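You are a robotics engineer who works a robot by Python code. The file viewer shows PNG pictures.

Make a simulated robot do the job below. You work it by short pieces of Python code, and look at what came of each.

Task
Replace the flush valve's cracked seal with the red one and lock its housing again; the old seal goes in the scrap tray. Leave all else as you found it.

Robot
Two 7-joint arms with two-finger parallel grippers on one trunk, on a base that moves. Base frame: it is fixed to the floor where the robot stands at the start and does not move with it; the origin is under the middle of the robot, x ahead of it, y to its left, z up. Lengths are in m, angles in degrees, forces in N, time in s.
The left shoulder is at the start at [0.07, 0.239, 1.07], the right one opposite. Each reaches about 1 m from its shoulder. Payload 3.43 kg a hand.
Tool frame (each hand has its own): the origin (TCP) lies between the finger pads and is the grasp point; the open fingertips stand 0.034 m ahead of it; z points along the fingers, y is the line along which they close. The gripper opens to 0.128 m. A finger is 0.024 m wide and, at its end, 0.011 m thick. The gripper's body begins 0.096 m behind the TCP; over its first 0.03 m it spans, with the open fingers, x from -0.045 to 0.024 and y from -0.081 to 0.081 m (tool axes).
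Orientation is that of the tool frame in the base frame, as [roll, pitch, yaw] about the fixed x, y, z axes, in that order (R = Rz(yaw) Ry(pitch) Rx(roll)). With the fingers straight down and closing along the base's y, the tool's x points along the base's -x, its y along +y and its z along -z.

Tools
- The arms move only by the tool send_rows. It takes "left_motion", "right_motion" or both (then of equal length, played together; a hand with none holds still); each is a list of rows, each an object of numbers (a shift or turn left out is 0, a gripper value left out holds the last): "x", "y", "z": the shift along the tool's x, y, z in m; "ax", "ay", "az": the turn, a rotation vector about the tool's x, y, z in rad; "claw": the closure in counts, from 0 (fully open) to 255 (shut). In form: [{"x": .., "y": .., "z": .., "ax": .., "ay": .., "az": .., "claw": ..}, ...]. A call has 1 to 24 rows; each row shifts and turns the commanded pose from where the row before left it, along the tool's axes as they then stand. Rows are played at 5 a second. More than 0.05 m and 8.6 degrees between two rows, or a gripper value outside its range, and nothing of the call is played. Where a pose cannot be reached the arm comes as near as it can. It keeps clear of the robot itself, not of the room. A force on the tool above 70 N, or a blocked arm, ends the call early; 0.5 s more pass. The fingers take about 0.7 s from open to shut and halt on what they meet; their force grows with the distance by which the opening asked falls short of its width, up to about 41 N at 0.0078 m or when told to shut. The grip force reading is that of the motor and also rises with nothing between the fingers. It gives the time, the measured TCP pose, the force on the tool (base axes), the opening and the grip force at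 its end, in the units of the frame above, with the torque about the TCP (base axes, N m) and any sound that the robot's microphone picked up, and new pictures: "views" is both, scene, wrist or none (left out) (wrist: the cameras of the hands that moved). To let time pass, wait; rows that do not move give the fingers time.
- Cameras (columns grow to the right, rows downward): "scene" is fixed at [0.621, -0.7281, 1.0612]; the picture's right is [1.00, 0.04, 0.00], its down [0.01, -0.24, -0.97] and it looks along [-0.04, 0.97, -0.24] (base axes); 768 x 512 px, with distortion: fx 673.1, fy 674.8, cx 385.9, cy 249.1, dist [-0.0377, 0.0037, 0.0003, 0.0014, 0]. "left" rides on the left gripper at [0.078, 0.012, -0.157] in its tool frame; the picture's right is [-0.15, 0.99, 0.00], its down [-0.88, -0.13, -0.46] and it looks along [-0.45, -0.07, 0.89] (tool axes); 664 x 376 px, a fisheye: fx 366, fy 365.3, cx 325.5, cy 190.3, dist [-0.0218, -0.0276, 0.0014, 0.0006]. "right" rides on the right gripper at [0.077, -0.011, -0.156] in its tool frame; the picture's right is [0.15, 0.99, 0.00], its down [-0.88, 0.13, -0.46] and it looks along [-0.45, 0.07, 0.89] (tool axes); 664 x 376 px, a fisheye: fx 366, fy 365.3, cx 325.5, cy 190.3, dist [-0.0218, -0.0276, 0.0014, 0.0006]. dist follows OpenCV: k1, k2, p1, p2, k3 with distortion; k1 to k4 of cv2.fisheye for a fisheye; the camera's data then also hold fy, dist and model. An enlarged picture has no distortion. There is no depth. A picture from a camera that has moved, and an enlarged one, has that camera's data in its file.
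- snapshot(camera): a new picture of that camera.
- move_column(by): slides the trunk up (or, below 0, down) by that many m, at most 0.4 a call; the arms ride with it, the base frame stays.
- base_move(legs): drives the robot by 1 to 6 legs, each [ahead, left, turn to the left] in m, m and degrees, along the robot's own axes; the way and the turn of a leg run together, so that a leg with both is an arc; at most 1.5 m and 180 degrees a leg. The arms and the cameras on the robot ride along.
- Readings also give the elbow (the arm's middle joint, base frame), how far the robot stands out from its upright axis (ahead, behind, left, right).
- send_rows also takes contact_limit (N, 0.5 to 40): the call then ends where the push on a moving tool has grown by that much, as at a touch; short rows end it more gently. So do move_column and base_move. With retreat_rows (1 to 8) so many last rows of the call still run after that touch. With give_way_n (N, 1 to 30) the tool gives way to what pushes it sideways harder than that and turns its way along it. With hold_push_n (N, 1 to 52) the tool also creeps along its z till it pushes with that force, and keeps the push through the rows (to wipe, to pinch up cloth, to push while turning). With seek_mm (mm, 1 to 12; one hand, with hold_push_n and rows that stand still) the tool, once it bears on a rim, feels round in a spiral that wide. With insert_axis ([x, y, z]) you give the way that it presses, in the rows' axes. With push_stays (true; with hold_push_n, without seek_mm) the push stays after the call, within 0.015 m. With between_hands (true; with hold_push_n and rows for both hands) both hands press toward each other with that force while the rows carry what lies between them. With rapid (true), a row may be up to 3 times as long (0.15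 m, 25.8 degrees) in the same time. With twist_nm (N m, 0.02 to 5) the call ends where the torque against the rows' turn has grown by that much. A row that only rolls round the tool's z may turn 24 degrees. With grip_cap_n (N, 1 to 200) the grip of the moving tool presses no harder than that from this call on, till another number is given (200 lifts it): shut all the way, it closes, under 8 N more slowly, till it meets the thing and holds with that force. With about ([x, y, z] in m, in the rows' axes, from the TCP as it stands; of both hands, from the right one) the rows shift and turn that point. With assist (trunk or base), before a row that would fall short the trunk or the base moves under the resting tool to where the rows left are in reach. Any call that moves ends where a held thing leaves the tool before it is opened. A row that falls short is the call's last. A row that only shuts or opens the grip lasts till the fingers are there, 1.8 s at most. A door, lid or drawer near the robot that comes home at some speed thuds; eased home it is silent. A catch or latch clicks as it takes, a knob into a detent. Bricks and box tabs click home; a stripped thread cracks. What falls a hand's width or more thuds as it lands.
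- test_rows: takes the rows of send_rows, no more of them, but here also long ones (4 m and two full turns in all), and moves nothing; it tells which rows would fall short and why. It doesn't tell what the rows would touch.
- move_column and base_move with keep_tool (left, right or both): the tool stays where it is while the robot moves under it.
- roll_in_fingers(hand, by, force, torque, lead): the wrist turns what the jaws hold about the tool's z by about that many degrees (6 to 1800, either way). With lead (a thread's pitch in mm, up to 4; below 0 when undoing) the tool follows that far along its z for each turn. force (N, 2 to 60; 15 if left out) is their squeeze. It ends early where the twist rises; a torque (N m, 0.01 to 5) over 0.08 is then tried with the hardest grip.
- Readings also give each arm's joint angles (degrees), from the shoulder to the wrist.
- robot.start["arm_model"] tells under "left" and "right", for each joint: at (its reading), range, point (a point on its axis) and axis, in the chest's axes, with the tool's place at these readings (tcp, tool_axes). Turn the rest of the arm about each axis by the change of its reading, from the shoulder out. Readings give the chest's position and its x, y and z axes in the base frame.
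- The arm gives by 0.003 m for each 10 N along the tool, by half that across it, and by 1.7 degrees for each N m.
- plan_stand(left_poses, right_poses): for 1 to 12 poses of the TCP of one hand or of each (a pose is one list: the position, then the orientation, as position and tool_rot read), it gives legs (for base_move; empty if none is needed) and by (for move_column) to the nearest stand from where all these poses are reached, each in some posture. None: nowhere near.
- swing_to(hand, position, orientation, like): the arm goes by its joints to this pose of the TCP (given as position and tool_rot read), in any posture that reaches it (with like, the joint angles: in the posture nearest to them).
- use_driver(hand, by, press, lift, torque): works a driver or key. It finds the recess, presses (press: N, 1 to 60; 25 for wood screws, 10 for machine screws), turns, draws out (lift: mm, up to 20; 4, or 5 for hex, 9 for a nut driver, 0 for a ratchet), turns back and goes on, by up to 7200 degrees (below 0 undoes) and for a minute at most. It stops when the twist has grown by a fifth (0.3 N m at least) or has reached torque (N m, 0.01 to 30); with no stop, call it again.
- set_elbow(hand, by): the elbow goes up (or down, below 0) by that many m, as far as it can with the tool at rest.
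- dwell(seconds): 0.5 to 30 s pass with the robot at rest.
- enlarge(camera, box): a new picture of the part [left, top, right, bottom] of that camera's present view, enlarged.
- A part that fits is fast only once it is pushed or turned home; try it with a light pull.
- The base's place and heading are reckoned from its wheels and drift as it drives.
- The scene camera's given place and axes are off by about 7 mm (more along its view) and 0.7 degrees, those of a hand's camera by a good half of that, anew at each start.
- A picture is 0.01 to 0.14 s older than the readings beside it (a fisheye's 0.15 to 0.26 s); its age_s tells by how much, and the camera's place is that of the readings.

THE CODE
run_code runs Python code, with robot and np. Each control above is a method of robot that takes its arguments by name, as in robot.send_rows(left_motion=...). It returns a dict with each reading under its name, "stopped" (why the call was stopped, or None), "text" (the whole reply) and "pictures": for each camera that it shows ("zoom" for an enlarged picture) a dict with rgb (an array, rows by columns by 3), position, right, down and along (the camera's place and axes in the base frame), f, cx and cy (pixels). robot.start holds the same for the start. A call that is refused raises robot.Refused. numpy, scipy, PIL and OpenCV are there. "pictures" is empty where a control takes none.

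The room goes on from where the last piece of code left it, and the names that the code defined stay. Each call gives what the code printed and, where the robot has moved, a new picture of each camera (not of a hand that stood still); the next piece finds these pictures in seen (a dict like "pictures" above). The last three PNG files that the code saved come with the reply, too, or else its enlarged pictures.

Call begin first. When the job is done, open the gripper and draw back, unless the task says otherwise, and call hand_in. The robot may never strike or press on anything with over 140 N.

Request:
begin()

```text
The code runs in /workdir/runs/start0.
t: 0.0
left_position: [0.538, 0.3453, 1.011]
left_tool_rot: [-180.0, -0.1, 180.0]
left_force: [0.0, 0.4, 0.0]
left_moment: [-0.01, -0.01, 0.01]
left_grip_width: 0.1278
left_gripper_force: 0.1
left_joint angles: [93.3, 55.3, -65.3, 107.9, -79.2, 115.2, -124.5]
left_elbow: [0.3387, 0.5728, 1.0993]
right_position: [0.5039, -0.1367, 0.9681]
right_tool_rot: [-180.0, -0.1, 179.9]
right_force: [-0.1, -0.5, 0.1]
right_moment: [-0.01, 0.0, -0.01]
right_grip_width: 0.128
right_gripper_force: 0.0
right_joint angles: [86.0, 31.1, -61.3, 116.9, -80.7, 115.2, -93.0]
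right_elbow: [0.4508, -0.4358, 1.0613]
trunk travel left (down, up): [-0.55, 0.39]
robot x, y, heading: [-0.0, -0.0021, 0.3]
stands out: [0.596, 0.299, 0.659, 0.516]
chest position: [0.0051, 0.0001, 1.0695]
chest axes: [[1.0, 0.0, -0.0041], [0.0, 1.0, -0.0008], [0.0041, 0.0008, 1.0]]
at 0 s; pictures: scene, right, left
```

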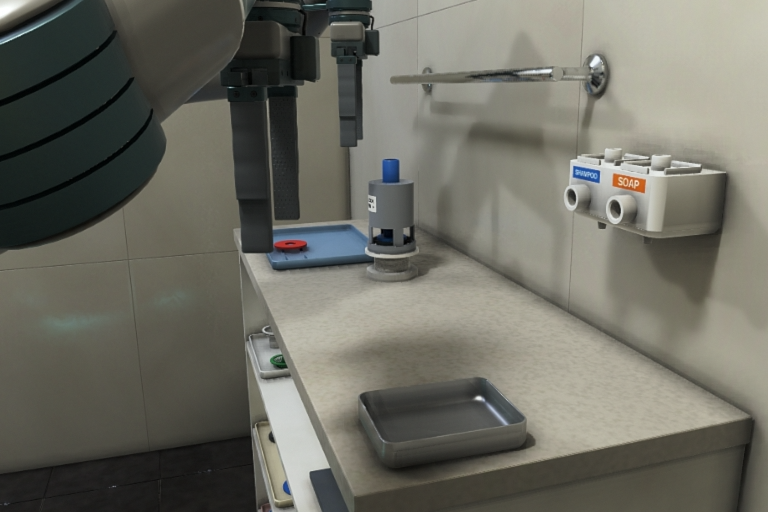

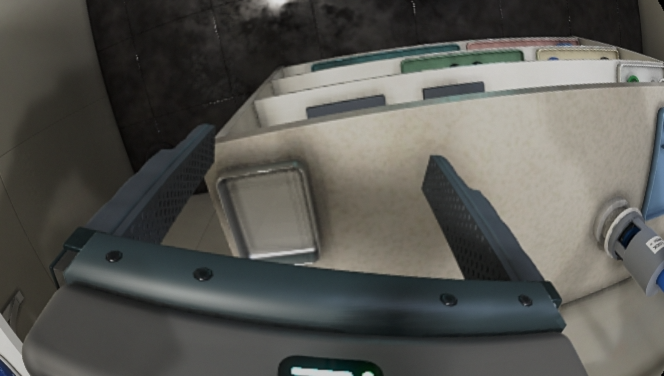

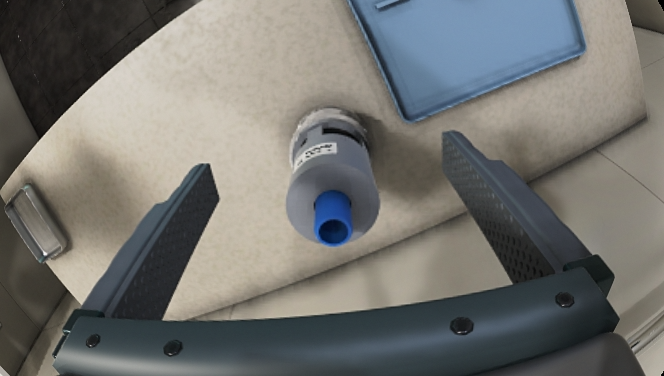

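```python
print(robot.start.keys())
for k,v in robot.start['pictures'].items():
    print(k,{a:(b if a!='rgb' else b.shape) for a,b in v.items()})
print(robot.start['arm_model'])
r=robot.enlarge(camera='scene',box=[330,140,460,300])
r=robot.enlarge(camera='scene',box=[250,200,380,290])
r=robot.enlarge(camera='left',box=[260,90,420,260])
```

```text
dict_keys(['stopped', 'text', 't', 'left_position', 'left_tool_rot', 'left_force', 'left_moment', 'left_grip_width', 'left_gripper_force', 'left_joint angles', 'left_elbow', 'right_position', 'right_tool_rot', 'right_force', 'right_moment', 'right_grip_width', 'right_gripper_force', 'right_joint angles', 'right_elbow', 'trunk travel left (down, up)', 'robot x, y, heading', 'stands out', 'chest position', 'chest axes', 'pictures', 'arm_model'])
scene {'position': array([ 0.621 , -0.7281,  1.0612]), 'right': array([0.9993, 0.037 , 0.    ]), 'down': array([ 0.0088, -0.2369, -0.9715]), 'along': array([-0.0359,  0.9708, -0.2371]), 'f': 673.1, 'cx': 385.9, 'cy': 249.1, 'fy': 674.8, 'dist': array([-0.0377,  0.0037,  0.0003,  0.0014,  0.    ]), 'model': 'radial', 'age_s': 0.075, 'rgb': (512, 768, 3)}
right {'position': array([ 0.4268, -0.1456,  1.1257]), 'right': array([-1.469e-01,  9.891e-01, -2.000e-04]), 'down': array([0.8808, 0.1309, 0.4551]), 'along': array([ 0.4502,  0.0666, -0.8905]), 'f': 366.0, 'cx': 325.5, 'cy': 190.3, 'fy': 365.3, 'dist': array([-0.0218, -0.0276,  0.0014,  0.0006]), 'model': 'fisheye', 'age_s': 0.234, 'rgb': (376, 664, 3)}
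left {'position': array([0.4614, 0.3566, 1.1661]), 'right': array([ 0.1466,  0.9891, -0.0022]), 'down': array([ 0.8809, -0.1296,  0.4552]), 'along': array([ 0.4501, -0.0687, -0.8903]), 'f': 366.0, 'cx': 325.5, 'cy': 190.3, 'fy': 365.3, 'dist': array([-0.0218, -0.0276,  0.0014,  0.0006]), 'model': 'fisheye', 'age_s': 0.218, 'rgb': (376, 664, 3)}
{'left': {'at': [93.3, 55.29, -65.33, 107.9, -79.16, 115.2, -124.52], 'range': [[-66.0, 170.0], [-23.0, 147.0], [-147.0, 147.0], [2.0, 144.0], [-164.0, 164.0], [-115.0, 115.0], [-172.0, 172.0]], 'point': [[0.0657, 0.1625, 0.0008], [0.0657, 0.2386, 0.0008], [0.1387, 0.3443, 0.0054], [0.3326, 0.5739, 0.0312], [0.4125, 0.5139, 0.0831], [0.5293, 0.3433, 0.1813], [0.5297, 0.3433, 0.1263]], 'axis': [[0.0, -1.0, -0.0008], [-0.0616, -0.0008, 0.9981], [-0.5684, -0.822, -0.0357], [0.3984, -0.237, -0.886], [-0.5103, 0.7454, -0.4289], [0.8234, 0.5674, 0.0063], [-0.0071, -0.0008, 1.0]], 'slides': [False, False, False, False, False, False, False], 'tcp': [0.531, 0.3435, -0.0547], 'tool_axes': [[-1.0, -0.0008, -0.0071], [-0.0008, 1.0, 0.0008], [0.0071, 0.0008, -1.0]]}, 'right': {'at': [85.95, 31.11, -61.32, 116.93, -80.75, 115.18, -93.02], 'range': [[-66.0, 170.0], [-23.0, 147.0], [-147.0, 147.0], [2.0, 144.0], [-164.0, 164.0], [-115.0, 115.0], [-172.0, 172.0]], 'point': [[0.0657, -0.1641, 0.0005], [0.0657, -0.2403, 0.0004], [0.1754, -0.3067, -0.0069], [0.4474, -0.4371, -0.0095], [0.4843, -0.3437, 0.0414], [0.4945, -0.1369, 0.1391], [0.4949, -0.1369, 0.0841]], 'axis': [[0.0, -1.0, -0.0008], [-0.0665, 0.0008, -0.9978], [0.8543, -0.5166, -0.0574], [-0.189, -0.4115, 0.8916], [0.0448, 0.9034, 0.4265], [-0.9986, 0.0529, -0.007], [0.0071, 0.0007, -1.0]], 'slides': [False, False, False, False, False, False, False], 'tcp': [0.4962, -0.1368, -0.0969], 'tool_axes':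 [[-1.0, 0.0001, -0.0071], [0.0001, 1.0, 0.0007], [0.0071, 0.0007, -1.0]]}}
at 0 s; pictures: 002_zoom.png, 003_zoom.png, 004_zoom.png
```

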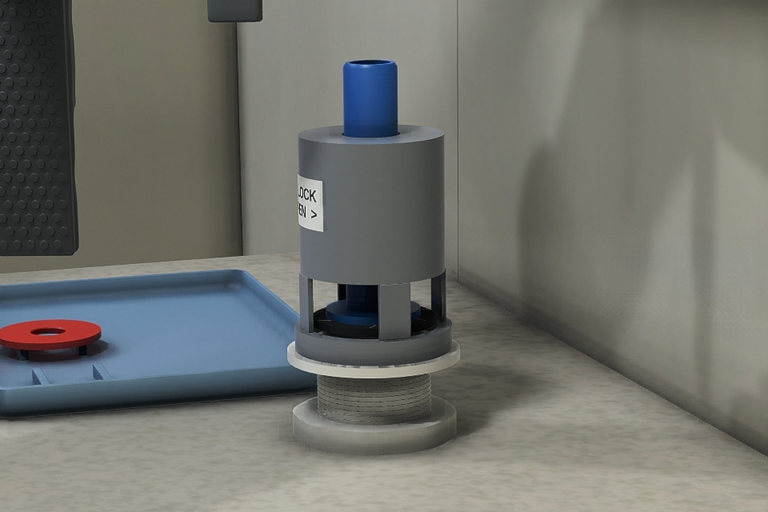

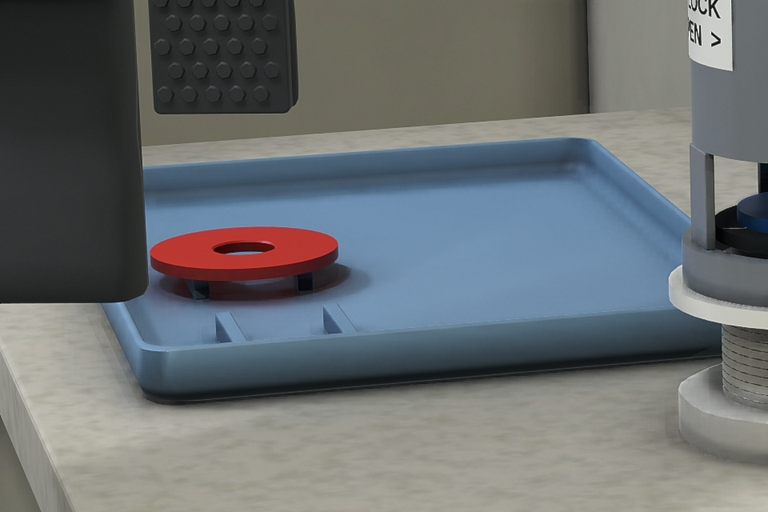

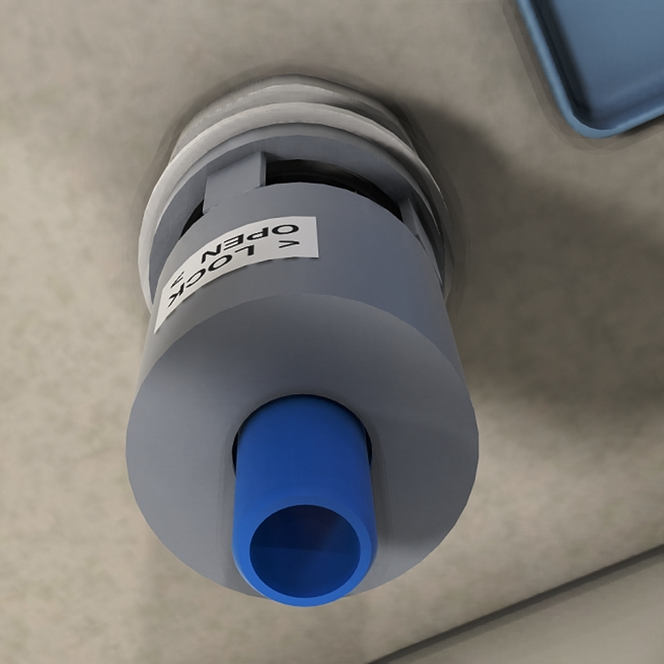

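```python
import cv2
from scipy.spatial.transform import Rotation as Rot
from PIL import Image
np.set_printoptions(precision=4,suppress=True)
def Kof(c): return np.array([[c['f'],0,c['cx']],[0,c.get('fy',c['f']),c['cy']],[0,0,1.]])
def ray(c,u,v):
    p=np.array([[[u,v]]],float)
    m=c.get('model')
    if m=='fisheye': n=cv2.fisheye.undistortPoints(p,Kof(c),np.array(c['dist'],float))[0,0]
    elif m=='radial': n=cv2.undistortPoints(p,Kof(c),np.array(c['dist'],float))[0,0]
    else: n=np.array([(u-c['cx'])/c['f'],(v-c['cy'])/c.get('fy',c['f'])])
    d=n[0]*np.array(c['right'])+n[1]*np.array(c['down'])+np.array(c['along'])
    return np.array(c['position']),d/np.linalg.norm(d)
def proj(c,P):
    P=np.atleast_2d(P)-np.array(c['position'])
    X=np.stack([P@np.array(c['right']),P@np.array(c['down']),P@np.array(c['along'])],1)
    m=c.get('model')
    if m=='fisheye': uv=cv2.fisheye.projectPoints(X[:,None,:],np.zeros(3),np.zeros(3),Kof(c),np.array(c['dist'],float))[0][:,0]
    elif m=='radial': uv=cv2.projectPoints(X[:,None,:],np.zeros(3),np.zeros(3),Kof(c),np.array(c['dist'],float))[0][:,0]
    else: uv=np.stack([c['cx']+c['f']*X[:,0]/X[:,2],c['cy']+c.get('fy',c['f'])*X[:,1]/X[:,2]],1)
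    return uv
def tri(rays):
    A=np.zeros((3,3));b=np.zeros(3)
    for o,d in rays:
        M=np.eye(3)-np.outer(d,d);A+=M;b+=M@o
    P=np.linalg.solve(A,b)
    return P,[float(np.linalg.norm(np.cross(P-o,d))) for o,d in rays]
def onz(c,u,v,z):
    o,d=ray(c,u,v);return o+d*(z-o[2])/d[2]
S0=robot.start['pictures']
print('tube top',tri([ray(S0['scene'],391.5,160.5),ray(S0['left'],333.5,231)]))
print('tray corner',tri([ray(S0['scene'],379,255),ray(S0['left'],411,122)]))
print('scrap c',tri([ray(S0['scene'],381,441),ray(S0['right'],298,163)]),tri([ray(S0['scene'],359,396),ray(S0['right'],298,163)]),tri([ray(S0['scene'],387,444),ray(S0['right'],218,177)]))
print(tri([ray(S0['scene'],355,495),ray(S0['right'],215,139)]))
print(r['pictures']['zoom'].keys())
```

```text
tube top (array([0.5962, 0.3403, 0.9484]), [0.006998827740141525, 0.006998827740141775])
tray corner (array([0.5767, 0.4332, 0.7708]), [0.01157687691881644, 0.011576876918816216])
scrap c (array([ 0.5947, -0.1531,  0.7336]), [0.00032632074067963027, 0.0003263207406795925]) (array([ 0.5746, -0.1523,  0.7795]), [0.0001105440377485132, 0.00011054403774861876]) (array([ 0.6035, -0.2367,  0.7787]), [0.00017912666548391954, 0.00017912666548378943])
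(array([ 0.5767, -0.2515,  0.7401]), [0.0017562902783519925, 0.0017562902783520994])
dict_keys(['position', 'right', 'down', 'along', 'f', 'cx', 'cy', 'age_s', 'rgb'])
at 0 s; pictures: none, as the robot has not moved
```

```python
ST=dict(robot.start)
LOG=[]
def upd(r):
    global ST
    for k,v in r.items():
        if k not in('pictures',): ST[k]=v
    return r
def pose(h):
    return np.array(ST[h+'_position'],float),Rot.from_euler('xyz',ST[h+'_tool_rot'],degrees=True)
def Rdown(yaw=0):
    return Rot.from_euler('z',yaw,degrees=True)*Rot.from_euler('xyz',[180,0,180],degrees=True)
def mkrows(p0,R0,p1,R1,step=0.03,astep=6,n=None):
    rv=(R0.inv()*R1).as_rotvec()
    if n is None: n=max(1,int(np.ceil(np.linalg.norm(p1-p0)/step)),int(np.ceil(np.degrees(np.linalg.norm(rv))/astep)))
    rows=[];R=R0
    for i in range(n):
        d=R.inv().apply((p1-p0)/n);a=rv/n
        rows.append(dict(x=float(d[0]),y=float(d[1]),z=float(d[2]),ax=float(a[0]),ay=float(a[1]),az=float(a[2])))
        R=R*Rot.from_rotvec(a)
    return rows
def brief(r,h):
    print(h,'t',r['t'],'p',np.array(r[h+'_position']),'rot',r[h+'_tool_rot'],'F',r[h+'_force'],'M',r[h+'_moment'],'w',r[h+'_grip_width'],'gf',r[h+'_gripper_force'],'stop',r['stopped'])
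    for l in r['text'].split('\n'):
        if ':' not in l or any(w in l.lower() for w in('sound','short','click','heard')):
            if not l.startswith('at ') or 'pictures' not in l: print('   >',l)
def send(h,rows,**kw):
    r=None
    for i in range(0,len(rows),24):
        r=upd(robot.send_rows(**{h+'_motion':rows[i:i+24]},**kw))
        if r['stopped']:break
    brief(r,h);return r
def goto(h,p=None,R=None,step=0.03,astep=6,**kw):
    p0,R0=pose(h)
    p1=p0 if p is None else np.array(p,float); R1=R0 if R is None else R
    return send(h,mkrows(p0,R0,p1,R1,step,astep),**kw)
def snap(c): return robot.snapshot(camera=c)['pictures'][c]
def zoom(c,box): return robot.enlarge(camera=c,box=[int(b) for b in box])['pictures']['zoom']
def save(pic,name,scale=1):
    im=Image.fromarray(pic['rgb'] if isinstance(pic,dict) else pic)
    if scale!=1: im=im.resize((int(im.width*scale),int(im.height*scale)),Image.LANCZOS)
    im.save(name)
print(onz(S0['scene'],291,245,0.77))
r=goto('left',[0.50,0.50,1.02],Rdown(0))
print(r['text'])
```

```text
[0.398 0.49  0.77 ]
left t 2.6 p [0.5003 0.4998 1.0175] rot [-179.9, -0.1, -179.9] F [-0.2, -0.4, 0.0] M [0.02, 0.02, 0.0] w 0.1278 gf 0.0 stop None
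t: 2.6
left_position: [0.5003, 0.4998, 1.0175]
left_tool_rot: [-179.9, -0.1, -179.9]
left_force: [-0.2, -0.4, 0.0]
left_moment: [0.02, 0.02, 0.0]
left_grip_width: 0.1278
left_gripper_force: 0.0
left_joint angles: [104.4, 72.5, -78.7, 102.8, -79.6, 113.2, -147.0]
left_elbow: [0.2253, 0.6377, 1.1206]
right_position: [0.504, -0.1368, 0.9683]
right_tool_rot: [-179.9, -0.1, 179.9]
right_force: [0.3, -0.6, 0.1]
right_moment: [-0.02, 0.06, 0.01]
right_grip_width: 0.128
right_gripper_force: 0.2
right_joint angles: [85.7, 31.2, -61.4, 116.9, -81.0, 115.1, -93.2]
right_elbow: [0.4514, -0.4354, 1.0598]
left joints allow a turn about the tool's z of: [20.0, -320.0]
trunk travel left (down, up): [-0.55, 0.39]
robot x, y, heading: [-0.0, -0.0021, 0.3]
stands out: [0.559, 0.299, 0.714, 0.516]
chest position: [0.0037, 0.0014, 1.0719]
chest axes: [[1.0, 0.0, -0.0036], [0.0, 1.0, -0.0012], [0.0036, 0.0012, 1.0]]
at 3 s; pictures: scene, left
```

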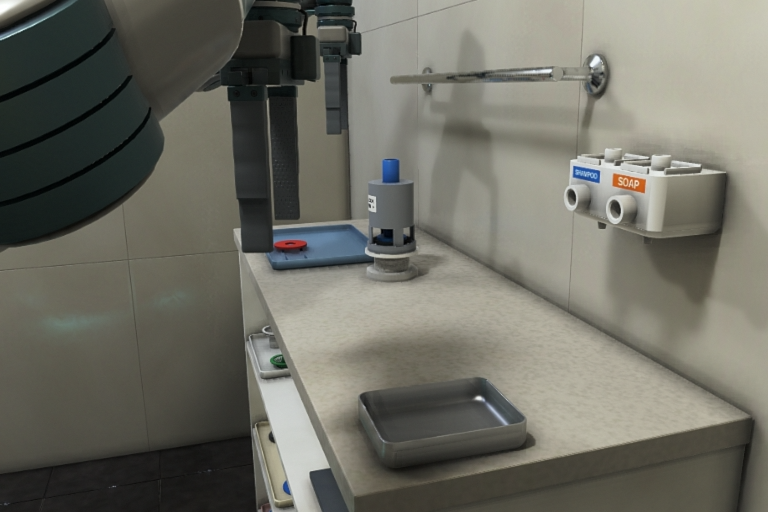

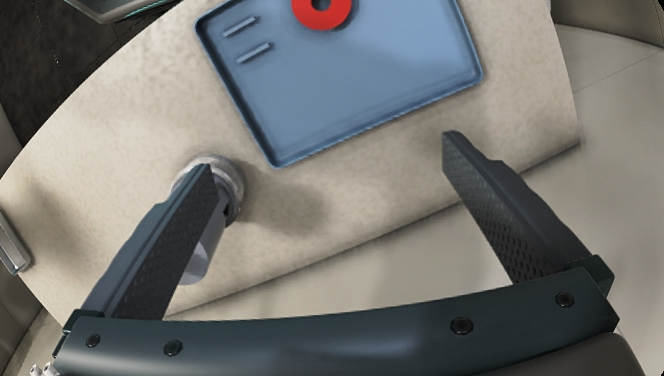

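```python
V={}
V['a']=seen['left']
r=goto('left',[0.39,0.47,0.98],Rdown(0),views='wrist'); V['b']=r['pictures']['left']
z=zoom('left',[200,40,460,250]); V['bz']=z; save(z,'bz.png')
r=goto('left',[0.45,0.35,1.0],Rdown(0),views='wrist'); V['c']=r['pictures']['left']
z=zoom('left',[240,130,440,330]); V['cz']=z; save(z,'cz.png')
save(V['b'],'b.png',1.5)
```

```text
left t 4.2 p [0.3892 0.4681 0.9825] rot [179.9, 0.2, 180.0] F [0.3, -0.4, 0.2] M [0.0, 0.01, 0.03] w 0.1278 gf 0.0 stop None
left t 5.9 p [0.4513 0.351  1.0005] rot [179.9, 0.0, -180.0] F [0.2, 0.6, -0.2] M [0.01, 0.0, -0.02] w 0.1278 gf 0.1 stop None
at 6 s; pictures: scene, left, bz.png, cz.png, b.png
```

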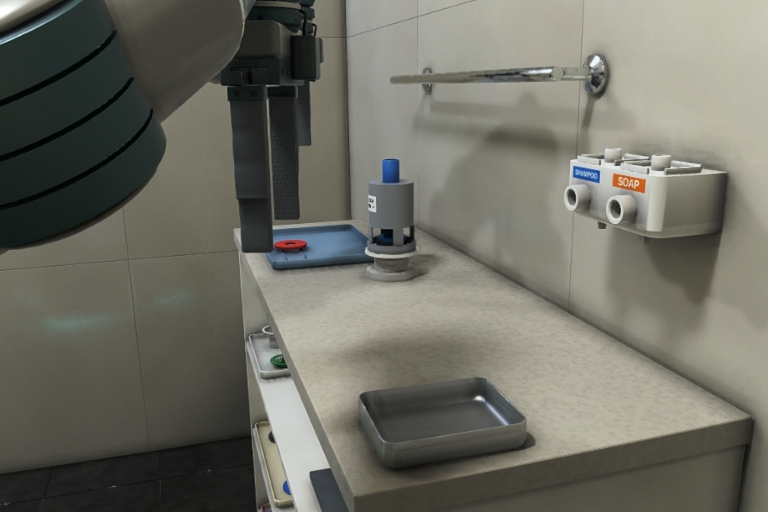

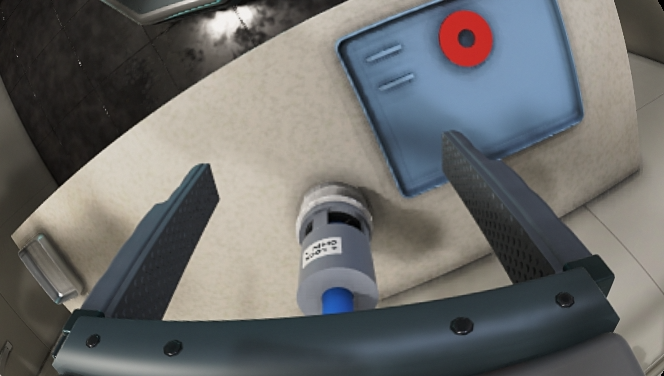

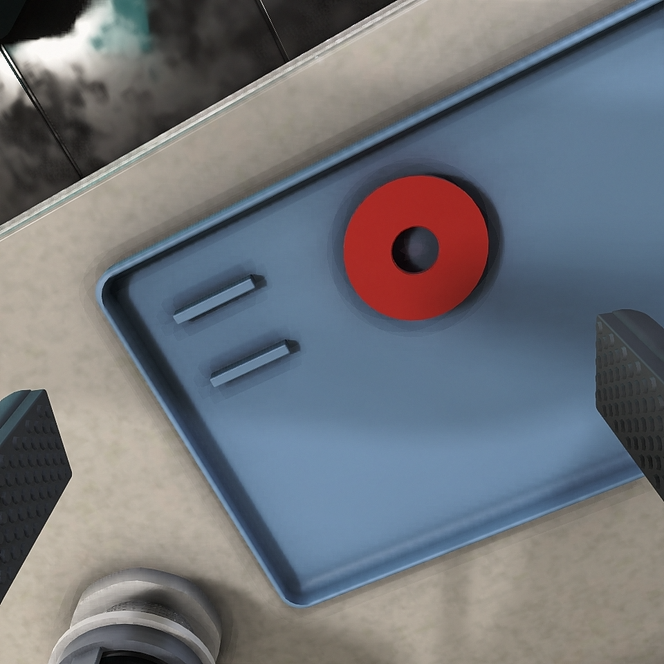

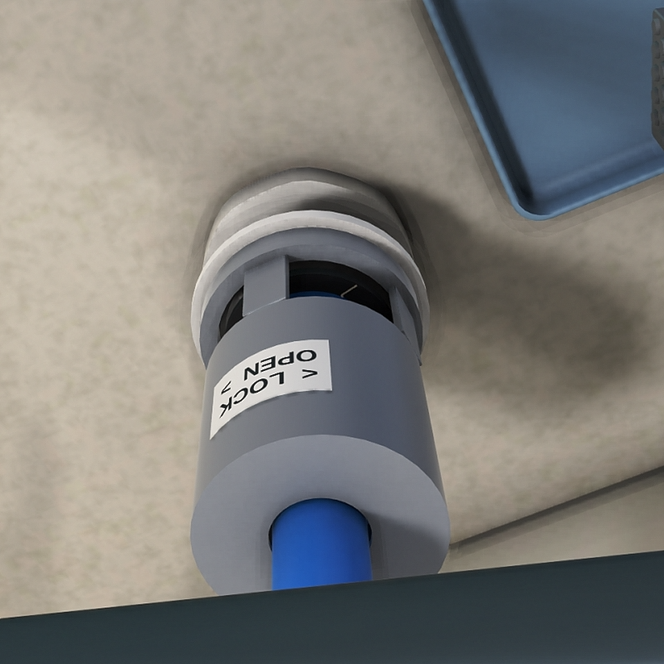

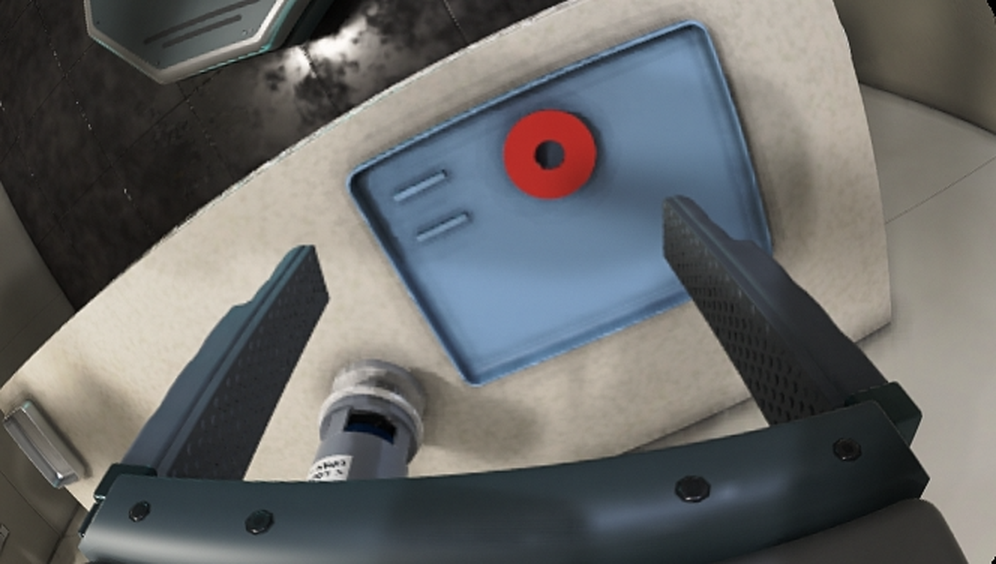

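```python
def redfit(c):
    im=c['rgb'].astype(float)
    m=(im[...,0]>1.8*im[...,1])&(im[...,0]>80)
    n,lab,stt,cen=cv2.connectedComponentsWithStats(m.astype(np.uint8))
    if n<2: return None
    i=1+np.argmax(stt[1:,4]); return cen[i],stt[i]
print([redfit(V[k]) for k in 'bc'])
P,e=tri([ray(V[k],*redfit(V[k])[0]) for k in 'bc']);print(P,e)
print('tray corner',tri([ray(S0['left'],411,122),ray(V['a'],276,167),ray(V['c'],405,195),ray(V['b'],475/1.5,385/1.5)]))
for uv in [(752,417),(355,495),(234,229),(365,220),(570,308)]:
    print(uv,onz(S0['scene'],*uv,0.745))
CAL=[]
def grab(h='left',box=None):
    c=snap(h); p,R=pose(h); c['tp']=p; c['tR']=R; return c
def lookat(h,P,yaw,z,off=(0.0,0.0)):
    R=Rdown(yaw); p=np.array([P[0],P[1],z])+R.apply([off[0],off[1],0]); return p,R
SE=P.copy()
for yaw,zz,off in [(0,0.97,(0.03,0)),(45,0.93,(0.02,0.0))]:
    p,R=lookat('left',SE,yaw,zz,off)
    p0,R0=pose('left')
    print(robot.test_rows(left_motion=mkrows(p0,R0,p,R,n=4))['text'])
```

```text
[(array([366.1936, 102.1038]), array([ 336,   73,   62,   59, 2639], dtype=int32)), (array([465.0334,  37.9794]), array([ 439,   10,   54,   57, 2183], dtype=int32))]
[0.406  0.5075 0.7736] [0.002167549399461195, 0.002167549399461125]
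tray corner (array([0.5823, 0.4286, 0.7849]), [0.0042732334194592455, 0.0011483641284858624, 0.0029877553049772188, 0.0013210174408861478])
(752, 417) [ 0.9596 -0.1164  0.745 ]
(355, 495) [ 0.5789 -0.2575  0.745 ]
(234, 229) [0.2223 0.7452 0.745 ]
(365, 220) [0.5119 0.8592 0.745 ]
(570, 308) [0.8553 0.2146 0.745 ]
every row is in reach
every row is in reach
at 6 s; pictures: scene
```

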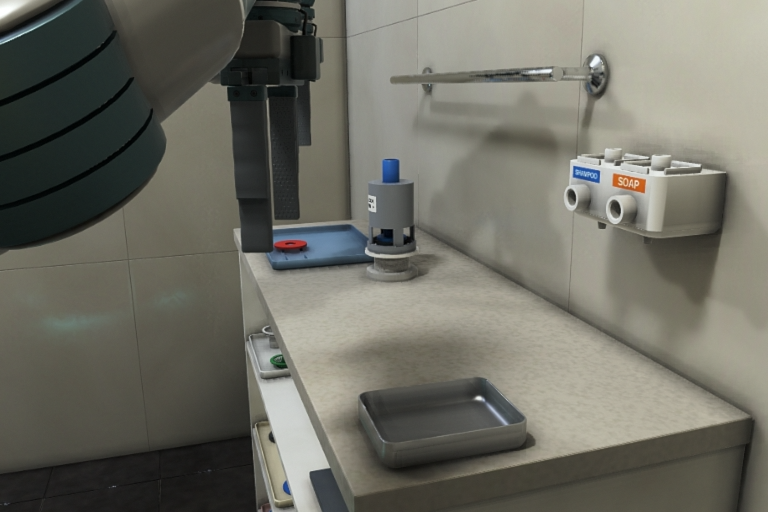

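```python
def quiet_goto(h,p,R,**kw):
    p0,R0=pose(h)
    rows=mkrows(p0,R0,np.array(p,float),R,kw.pop('step',0.03),kw.pop('astep',7))
    t=robot.test_rows(**{h+'_motion':mkrows(p0,R0,np.array(p,float),R,n=8)})['text']
    if 'every row is in reach' not in t:
        print('NOT REACHABLE',t); return None
    return send(h,rows,**kw)
for yaw,zz,off in [(0,0.97,(0.03,0)),(10,0.87,(0.04,0.0)),(55,0.90,(0.03,0.0)),(100,0.90,(0.03,0.0)),(145,0.92,(0.03,0.0))]:
    p,R=lookat('left',SE,yaw,zz,off)
    r=quiet_goto('left',p,R)
    if r is None: break
    robot.dwell(seconds=0.6)
    c=grab(); CAL.append(c); print(redfit(c), ST['left_elbow'])
    
```

```text
left t 7.7 p [0.3757 0.5095 0.9702] rot [-179.7, 0.0, -180.0] F [0.4, 0.1, 0.4] M [-0.02, 0.0, 0.02] w 0.1278 gf 0.0 stop None
(array([329.9216, 126.7112]), array([ 298,   97,   65,   61, 2729], dtype=int32)) [0.101, 0.6685, 1.0823]
left t 9.6 p [0.3692 0.5015 0.8684] rot [179.8, 0.2, -170.1] F [-0.1, 0.0, 0.2] M [0.02, 0.01, 0.0] w 0.1278 gf 0.0 stop None
(array([333.0304, 177.8398]), array([ 291,  140,   85,   77, 4508], dtype=int32)) [0.0736, 0.6697, 1.0717]
left t 12.2 p [0.3866 0.4796 0.9002] rot [179.7, -0.2, -125.0] F [-0.4, 0.1, -0.4] M [-0.01, 0.02, 0.0] w 0.1278 gf 0.0 stop None
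(array([332.9944, 157.5832]), array([ 295,  122,   77,   72, 3949], dtype=int32)) [0.1108, 0.667, 1.0747]
left t 14.7 p [0.4114 0.478  0.9009] rot [-179.6, -0.3, -79.9] F [0.1, -0.1, -0.1] M [0.03, -0.01, 0.03] w 0.1278 gf 0.1 stop None
(array([334.3911, 154.4691]), array([ 296,  119,   78,   72, 3963], dtype=int32)) [0.131, 0.665, 1.0827]
left t 17.3 p [0.4303 0.4917 0.9196] rot [179.7, 0.2, -35.2] F [1.3, -1.0, -0.1] M [0.01, 0.02, 0.0] w 0.1278 gf 0.0 stop None
(array([331.1007, 146.1497]), array([ 296,  113,   72,   68, 3446], dtype=int32)) [0.1467, 0.6608, 1.0824]
at 18 s; pictures: scene, left
```

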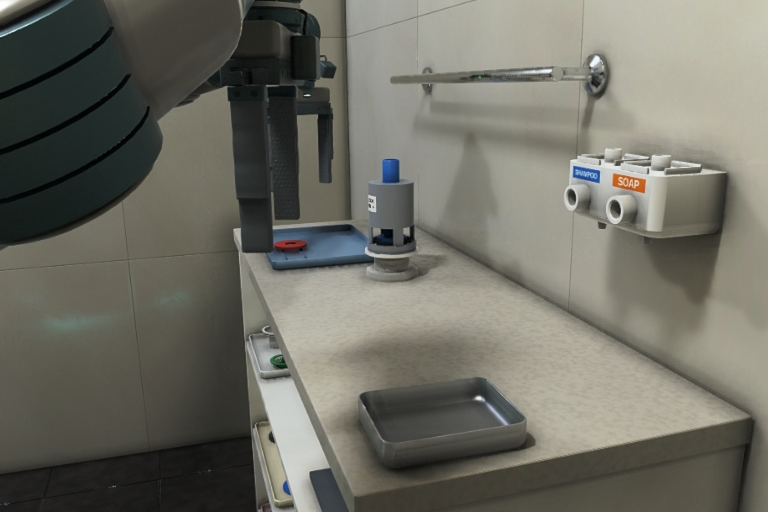

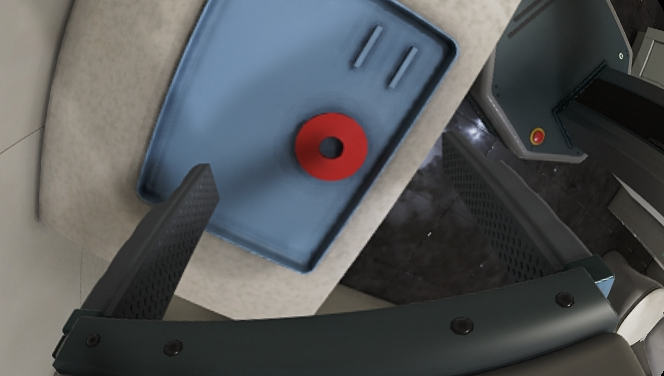

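```python
def settle(s=0.6): return upd(robot.dwell(seconds=s))
poses=[]
p,R=lookat('left',SE,90,0.86,(0.0,0.02)); poses.append((p,R))
p,R=lookat('left',SE,30,0.85,(0.015,-0.02)); poses.append((p,R))
# tilted: pitch so that camera looks more obliquely
R=Rdown(10)*Rot.from_euler('y',-20,degrees=True); poses.append((SE-R.apply([0,0,0.11]),R))
R=Rdown(0)*Rot.from_euler('y',15,degrees=True); poses.append((SE-R.apply([-0.02,0,0.12]),R))
for p,R in poses:
    print(p,R.apply([0,0,1]))
    r=quiet_goto('left',p,R)
    if r is None: continue
    settle()
    c=grab(); CAL.append(c); print(redfit(c), ST['left_elbow'])
```

```text
[0.386  0.5075 0.86  ] [-0.  0. -1.]
left t 20.1 p [0.3849 0.5081 0.859 ] rot [-179.7, 0.1, -89.8] F [-0.1, -0.6, -0.6] M [0.0, -0.02, -0.01] w 0.1278 gf 0.1 stop None
(array([299.3812, 139.0592]), array([ 254,   96,   91,   88, 5629], dtype=int32)) [0.0821, 0.6682, 1.079]
[0.403  0.4826 0.85  ] [-0.  0. -1.]
left t 23.1 p [0.4047 0.4814 0.8506] rot [180.0, -0.2, -149.9] F [-0.8, -0.1, 0.2] M [0.01, -0.01, 0.03] w 0.1278 gf 0.1 stop None
(array([364.0374, 153.8931]), array([ 318,  111,   93,   87, 5799], dtype=int32)) [0.1198, 0.6646, 1.072]
[0.369  0.5009 0.877 ] [ 0.3368  0.0594 -0.9397]
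left t 25.3 p [0.3692 0.5026 0.8772] rot [179.6, 20.0, -170.4] F [0.9, 0.2, 0.8] M [0.03, 0.0, -0.01] w 0.1278 gf 0.1 stop None
(array([325.9561, 122.372 ]), array([ 285,   89,   84,   69, 4126], dtype=int32)) [-0.0022, 0.6598, 1.0932]
[0.4178 0.5075 0.8947] [-0.2588  0.     -0.9659]
left t 27.7 p [0.4178 0.5076 0.8948] rot [-179.5, -15.0, -179.9] F [0.0, -0.2, 0.0] M [0.01, 0.0, 0.02] w 0.1278 gf 0.1 stop None
(array([331.8668, 143.0433]), array([ 292,  104,   80,   79, 4461], dtype=int32)) [0.1791, 0.6538, 1.0671]
at 28 s; pictures: scene, left
```

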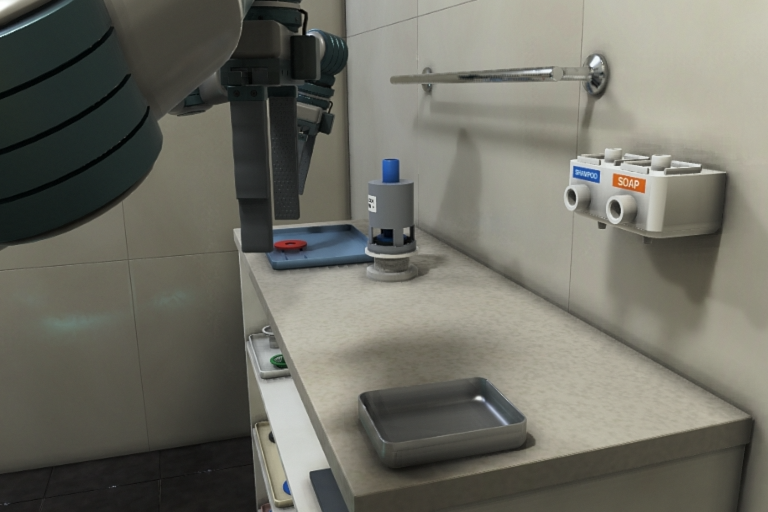

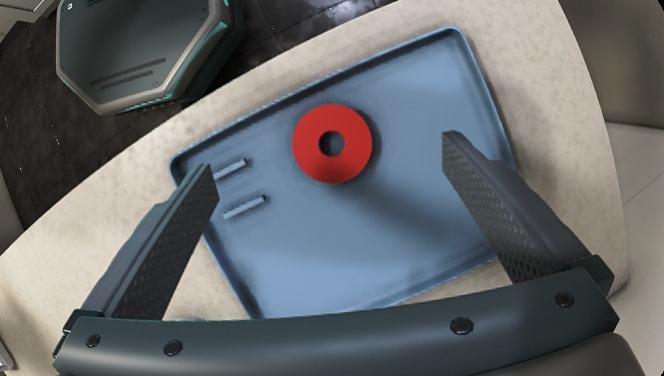

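```python
from scipy.optimize import least_squares
from scipy import ndimage
def rays_cam(c,uv):
    uv=np.asarray(uv,float).reshape(-1,1,2)
    m=c.get('model')
    if m=='fisheye': n=cv2.fisheye.undistortPoints(uv,Kof(c),np.array(c['dist'],float))[:,0]
    elif m=='radial': n=cv2.undistortPoints(uv,Kof(c),np.array(c['dist'],float))[:,0]
    else: n=np.stack([(uv[:,0,0]-c['cx'])/c['f'],(uv[:,0,1]-c['cy'])/c.get('fy',c['f'])],1)
    d=np.c_[n,np.ones(len(n))];return d/np.linalg.norm(d,axis=1)[:,None]
def camR(c): return np.stack([c['right'],c['down'],c['along']],1)
def redcont(c):
    im=c['rgb'].astype(float)
    s=im[...,0]-0.5*(im[...,1]+im[...,2])
    cen,stt=redfit(c)
    th=np.linspace(0,2*np.pi,48,endpoint=False);out=[];inn=[]
    for a in th:
        rr=np.arange(0,stt[2]*0.75,0.1)
        v=ndimage.map_coordinates(s,[cen[1]+rr*np.sin(a),cen[0]+rr*np.cos(a)],order=1)
        idx=np.where(v>50)[0]
        if len(idx)==0: continue
        i1=idx[-1]; 
        if i1+30>=len(v): continue
        hi=v[i1-30]; lo=v[i1+30]; t=(hi+lo)/2
        j=np.where(v>t)[0][-1]; out.append(cen+rr[j]*np.array([np.cos(a),np.sin(a)]))
        i0=idx[0]; 
        if i0<30: continue
        hi=v[i0+30];lo=v[i0-30];t=(hi+lo)/2
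        j=np.where(v>t)[0][0]; inn.append(cen+rr[j]*np.array([np.cos(a),np.sin(a)]))
    return np.array(out),np.array(inn)
views=CAL+[V['b'],V['c']]
D=[(c,)+tuple(rays_cam(c,x) for x in redcont(c)) for c in views]
def res(x,ret=False):
    dt,dr,C,ro,ri,t=x[:3],x[3:6],x[6:9],x[9],x[10],x[11]
    out=[]
    for c,do,di in D:
        R=camR(c);o=c['position']+R@dt;R=R@Rot.from_rotvec(dr).as_matrix()
        rs=[]
        for dd,rad,f in((do,ro,np.minimum),(di,ri,np.maximum)):
            d=dd@R.T
            a=[np.linalg.norm((o+d*((z-o[2])/d[:,2])[:,None])[:,:2]-C[:2],axis=1) for z in(C[2],C[2]-t)]
            rs.append((f(*a)-rad)*1000)
        out.append(np.concatenate(rs))
    if ret: return out
    return np.concatenate(out+[dt/0.004*1.0,dr/0.007*1.0])
s=least_squares(res,np.r_[np.zeros(6),SE,0.032,0.01,0.004],x_scale=0.001)
print(s.x[:3]*1000,np.degrees(s.x[3:6]),s.x[6:]);print([round(float(np.std(o)),2) for o in res(s.x,True)])
MOUNT={'left':s.x[:6].copy()}
def cor(c,h='left'):
    c=dict(c)
    if c.get('_cor'): return c
    if 'model' not in c and '_parent' not in c: raise Exception('zoom needs parent')
    Rp=camR(c['_parent']) if '_parent' in c else camR(c)
    m=MOUNT[h]
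    W=Rp@Rot.from_rotvec(m[3:]).as_matrix()@Rp.T
    c['position']=c['position']+Rp@m[:3]
    for k in('right','down','along'): c[k]=W@c[k]
    c['_cor']=True
    return c
SEAL=s.x[6:9].copy()
```

```text
[-3.0162 -9.2411 -0.5215] [-1.0709  0.6216 -0.7408] [0.4032 0.5077 0.774  0.0318 0.0106 0.0018]
[0.56, 0.25, 1.1, 0.23, 0.29, 1.08, 0.2, 0.26, 0.4, 1.28, 0.54]
at 28 s; pictures: none, as the robot has not moved
```

```python
def circ_on_plane(c,uv,z):
    d=rays_cam(c,uv)@camR(c).T;o=c['position'];P=(o+d*((z-o[2])/d[:,2])[:,None])[:,:2]
    A=np.c_[2*P,np.ones(len(P))];sol=np.linalg.lstsq(A,(P**2).sum(1),rcond=None)[0]
    rad=np.sqrt(sol[2]+sol[0]**2+sol[1]**2)
    return sol[:2],rad,np.std(np.linalg.norm(P-sol[:2],axis=1))
for c in views:
    o,i=redcont(c)
    a=circ_on_plane(c,o,0.773);b=circ_on_plane(cor(c),o,0.773)
    print(a[0],round(a[1],4),'|',b[0],round(b[1],4),round(b[2]*1000,2),c['age_s'], c['position'])
for c in CAL:
    print(c['tR'].inv().apply(c['position']-c['tp']), c['tR'].inv().apply(c['along']))
Dall=D
D=Dall[:-2]
s=least_squares(res,np.r_[np.zeros(6),SE,0.032,0.01,0.004],x_scale=0.001)
print(s.x[:3]*1000,np.degrees(s.x[3:6]),s.x[6:]);print([round(float(np.std(o)),2) for o in res(s.x,True)])
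```

```text
[0.4064 0.5076] 0.0319 | [0.4039 0.5082] 0.0319 0.16 0.238 [0.2963 0.521  1.1259]
[0.408  0.5083] 0.0322 | [0.4034 0.5081] 0.0321 0.2 0.245 [0.2886 0.4985 1.0228]
[0.4045 0.5104] 0.0321 | [0.4018 0.5075] 0.0321 0.19 0.22 [0.3313 0.4222 1.0552]
[0.4028 0.5121] 0.0322 | [0.403  0.5081] 0.0322 0.24 0.245 [0.4116 0.4004 1.0571]
[0.4002 0.51  ] 0.0321 | [0.4027 0.5076] 0.032 0.22 0.22 [0.4877 0.4372 1.0757]
[0.4048 0.513 ] 0.0323 | [0.4047 0.5086] 0.0321 0.23 0.23 [0.3727 0.4311 1.0151]
[0.4081 0.5106] 0.0324 | [0.4035 0.5079] 0.0323 0.22 0.223 [0.3319 0.4517 1.0065]
[0.4085 0.5088] 0.0326 | [0.4036 0.5079] 0.0324 0.35 0.23 [0.2417 0.4902 0.9977]
[0.4073 0.5081] 0.0319 | [0.4035 0.5083] 0.0318 0.11 0.238 [0.3828 0.5197 1.0644]
[0.4051 0.5064] 0.0318 | [0.4023 0.5064] 0.0317 0.13 0.241 [0.3117 0.4772 1.1386]
[0.4081 0.5102] 0.0318 | [0.4039 0.5083] 0.0316 0.22 0.23 [0.3737 0.3621 1.1558]
[ 0.0794  0.0107 -0.1558] [-0.4524 -0.0653  0.8895]
[ 0.0794  0.0114 -0.1546] [-0.4498 -0.0664  0.8906]
[ 0.0793  0.0132 -0.1547] [-0.4516 -0.0666  0.8897]
[ 0.0772  0.0123 -0.1559] [-0.4511 -0.066   0.89  ]
[ 0.0778  0.0123 -0.1563] [-0.4515 -0.063   0.8901]
[ 0.0767  0.0117 -0.1563] [-0.4504 -0.0691  0.8902]
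[ 0.0785  0.0106 -0.1557] [-0.4517 -0.0653  0.8897]
[ 0.0772  0.0113 -0.1558] [-0.4509 -0.0663  0.8902]
[ 0.0776  0.0111 -0.1552] [-0.4507 -0.0649  0.8903]
[ 0.2298 -8.4414 -0.1003] [-0.9156 -0.1391  0.1679] [0.4034 0.5078 0.7741 0.0318 0.0107 0.0017]
[0.39, 0.24, 1.09, 0.2, 0.2, 0.62, 0.4, 0.36, 0.27]
at 28 s; pictures: none, as the robot has not moved
```

```python
z=zoom('left',[180,140,250,210]); save(z,'f1.png'); ZF1=z
z=zoom('left',[420,115,490,185]); save(z,'f2.png'); ZF2=z
z=zoom('scene',[356,220,428,288]); save(z,'f3.png')
c=CAL[-1]
tips=np.array([[sx*0.012,sy*0.064,0.034] for sy in(-1,1) for sx in (1,-1)])
print(proj(c,c['tp']+c['tR'].apply(tips)));print(proj(cor(c),c['tp']+c['tR'].apply(tips)))
cur=snap('left')
for Z in (ZF1,ZF2): print(Z['rgb'].shape,proj(Z,c['tp']+c['tR'].apply(tips)))
```

```text
[[212.496  157.9415]
 [222.9975 194.4133]
 [436.2818 127.0513]
 [437.3829 166.1107]]
[[213.7193 165.8826]
 [223.9402 201.8403]
 [438.4033 138.6333]
 [438.3005 176.9111]]
(664, 664, 3) [[ 323.2035  215.6902]
 [ 403.7088  472.3024]
 [1901.9088   -5.0439]
 [1902.5147  273.5746]]
(664, 664, 3) [[-1402.0965   402.6902]
 [-1321.5912   659.3024]
 [  176.6088   181.9561]
 [  177.2147   460.5746]]
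at 28 s; pictures: f1.png, f2.png, f3.png
```

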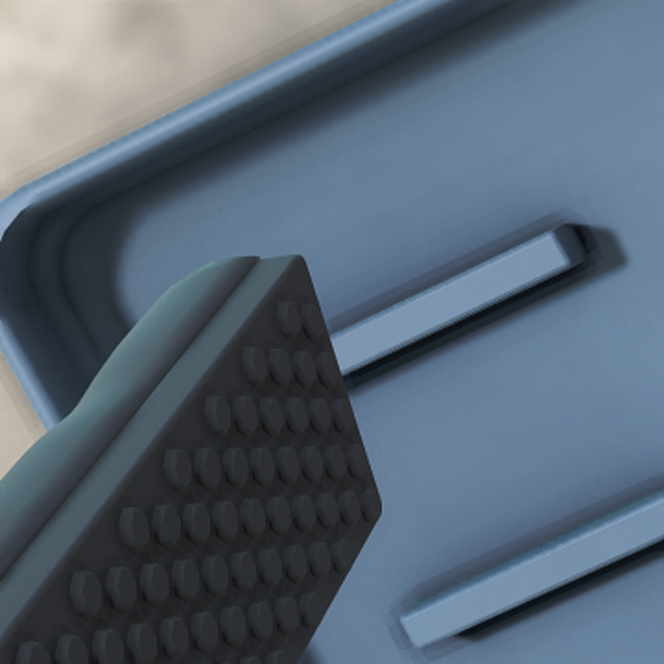

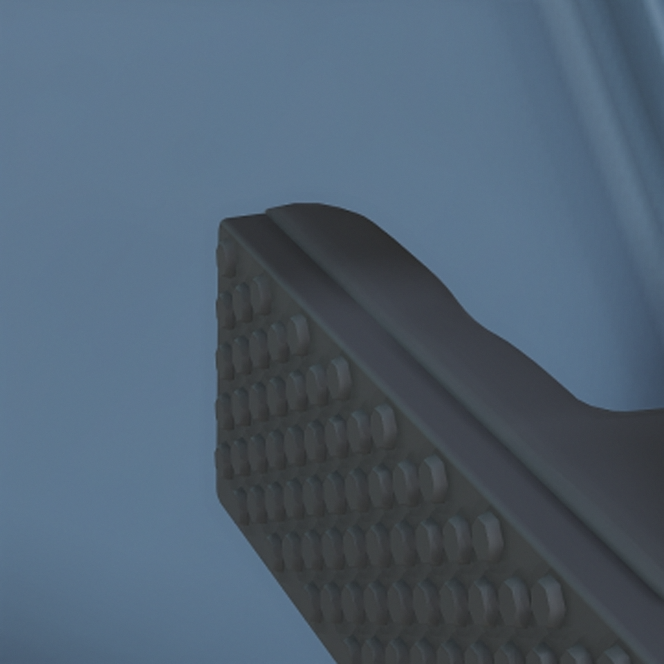

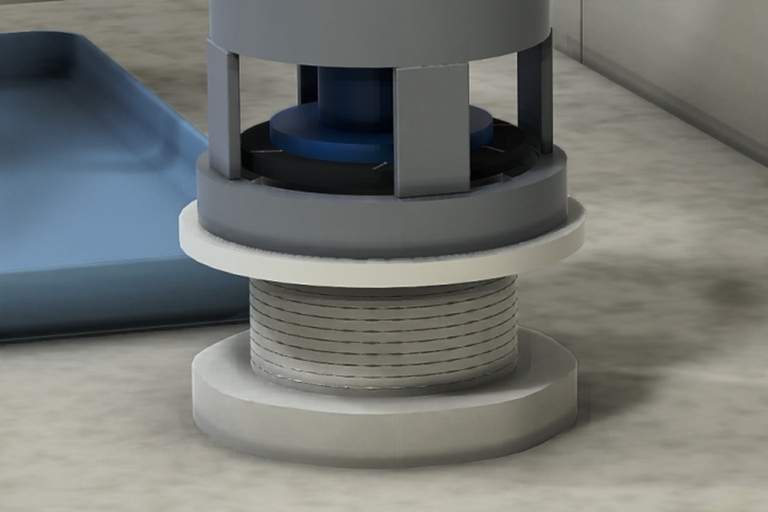

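```python
cN=CAL[-1]
# nominal mount
Rm=np.mean([c['tR'].inv().as_matrix()@camR(c) for c in CAL],0); u,_,vt=np.linalg.svd(Rm); Rm=u@vt
tm=np.array([0.078,0.012,-0.157])
fobs=[]
for Z,uvs in((ZF1,[(303,255),(382,510)]),(ZF2,[(221,222),(218,497)])):
    d=rays_cam(Z,uvs)@camR(Z).T@camR(cur); fobs+=list(d)
fobs=np.array(fobs)
def res2(x):
    a=res(x[:12],True); out=[o/np.sqrt(len(o))/0.6*1.4 for o in a[:9]]
    dt,dr=x[:3],x[3:6]
    o=tm+Rm@dt;R=Rm@Rot.from_rotvec(dr).as_matrix()
    T=np.array([[sx*x[12],sy*x[13],x[14]] for sy in(-1,1) for sx in (1,-1)])
    d=fobs@R.T
    e=np.cross(T-o,d).ravel()/0.0003
    return np.concatenate(out+[e,dt/0.003,dr/0.006,[(x[12]-0.012)/0.001,(x[13]-0.0645)/0.001,(x[14]-0.034)/0.001,(x[11]-0.004)/0.001]])
D=Dall[:-2]
s=least_squares(res2,np.r_[np.zeros(6),SE,0.032,0.01,0.004,0.012,0.064,0.034],x_scale=0.001)
print(s.x[:3]*1000,np.degrees(s.x[3:6]),s.x[6:],s.cost);print([round(float(np.std(o)),2) for o in res(s.x[:12],True)])
MOUNT['left']=s.x[:6].copy(); SEAL=s.x[6:9].copy()
def corz(z,parent,h='left'):
    z=dict(z);z['_parent']=parent;return cor(z,h)
def zoomc(h,box):
    par=snap(h); return corz(zoom(h,box),par,h)
print(camR(ZF1)-camR(cur))
```

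```text
[-2.6897 -4.5224  2.5759] [-0.2442  0.3859 -0.1589] [0.4036 0.5076 0.7763 0.0311 0.0107 0.0033 0.0119 0.0663 0.0339] 17.689183086610022
[0.42, 0.5, 1.17, 0.31, 0.31, 1.25, 0.76, 0.4, 0.38]
[[0. 0. 0.]
 [0. 0. 0.]
 [0. 0. 0.]]
at 28 s; pictures: none, as the robot has not moved
```

```python
r=quiet_goto('left',[0.42,0.49,1.02],Rdown(0))
r=quiet_goto('left',[0.55,0.335,1.015],Rdown(10)); settle()
V['v1']=cor(snap('left')); V['v1z']=zoomc('left',[250,100,420,270]); save(V['v1z'],'v1.png')
r=quiet_goto('left',[0.585,0.30,1.015],Rdown(70)); settle()
V['v2']=cor(snap('left')); V['v2z']=zoomc('left',[250,100,420,270]); save(V['v2z'],'v2.png')
```

```text
left t 29.9 p [0.4182 0.4904 1.0167] rot [179.9, -0.3, 179.9] F [0.1, -0.1, -0.7] M [0.0, -0.03, 0.01] w 0.1278 gf 0.0 stop None
left t 32.0 p [0.5515 0.3354 1.0184] rot [-179.9, 0.4, -169.9] F [0.4, 0.5, -0.1] M [0.0, 0.02, -0.03] w 0.1278 gf 0.2 stop None
left t 34.9 p [0.5858 0.3    1.015 ] rot [179.8, 0.0, -109.9] F [0.0, -0.3, -0.3] M [-0.01, 0.0, 0.02] w 0.1278 gf 0.0 stop None
at 35 s; pictures: scene, left, v1.png, v2.png
```

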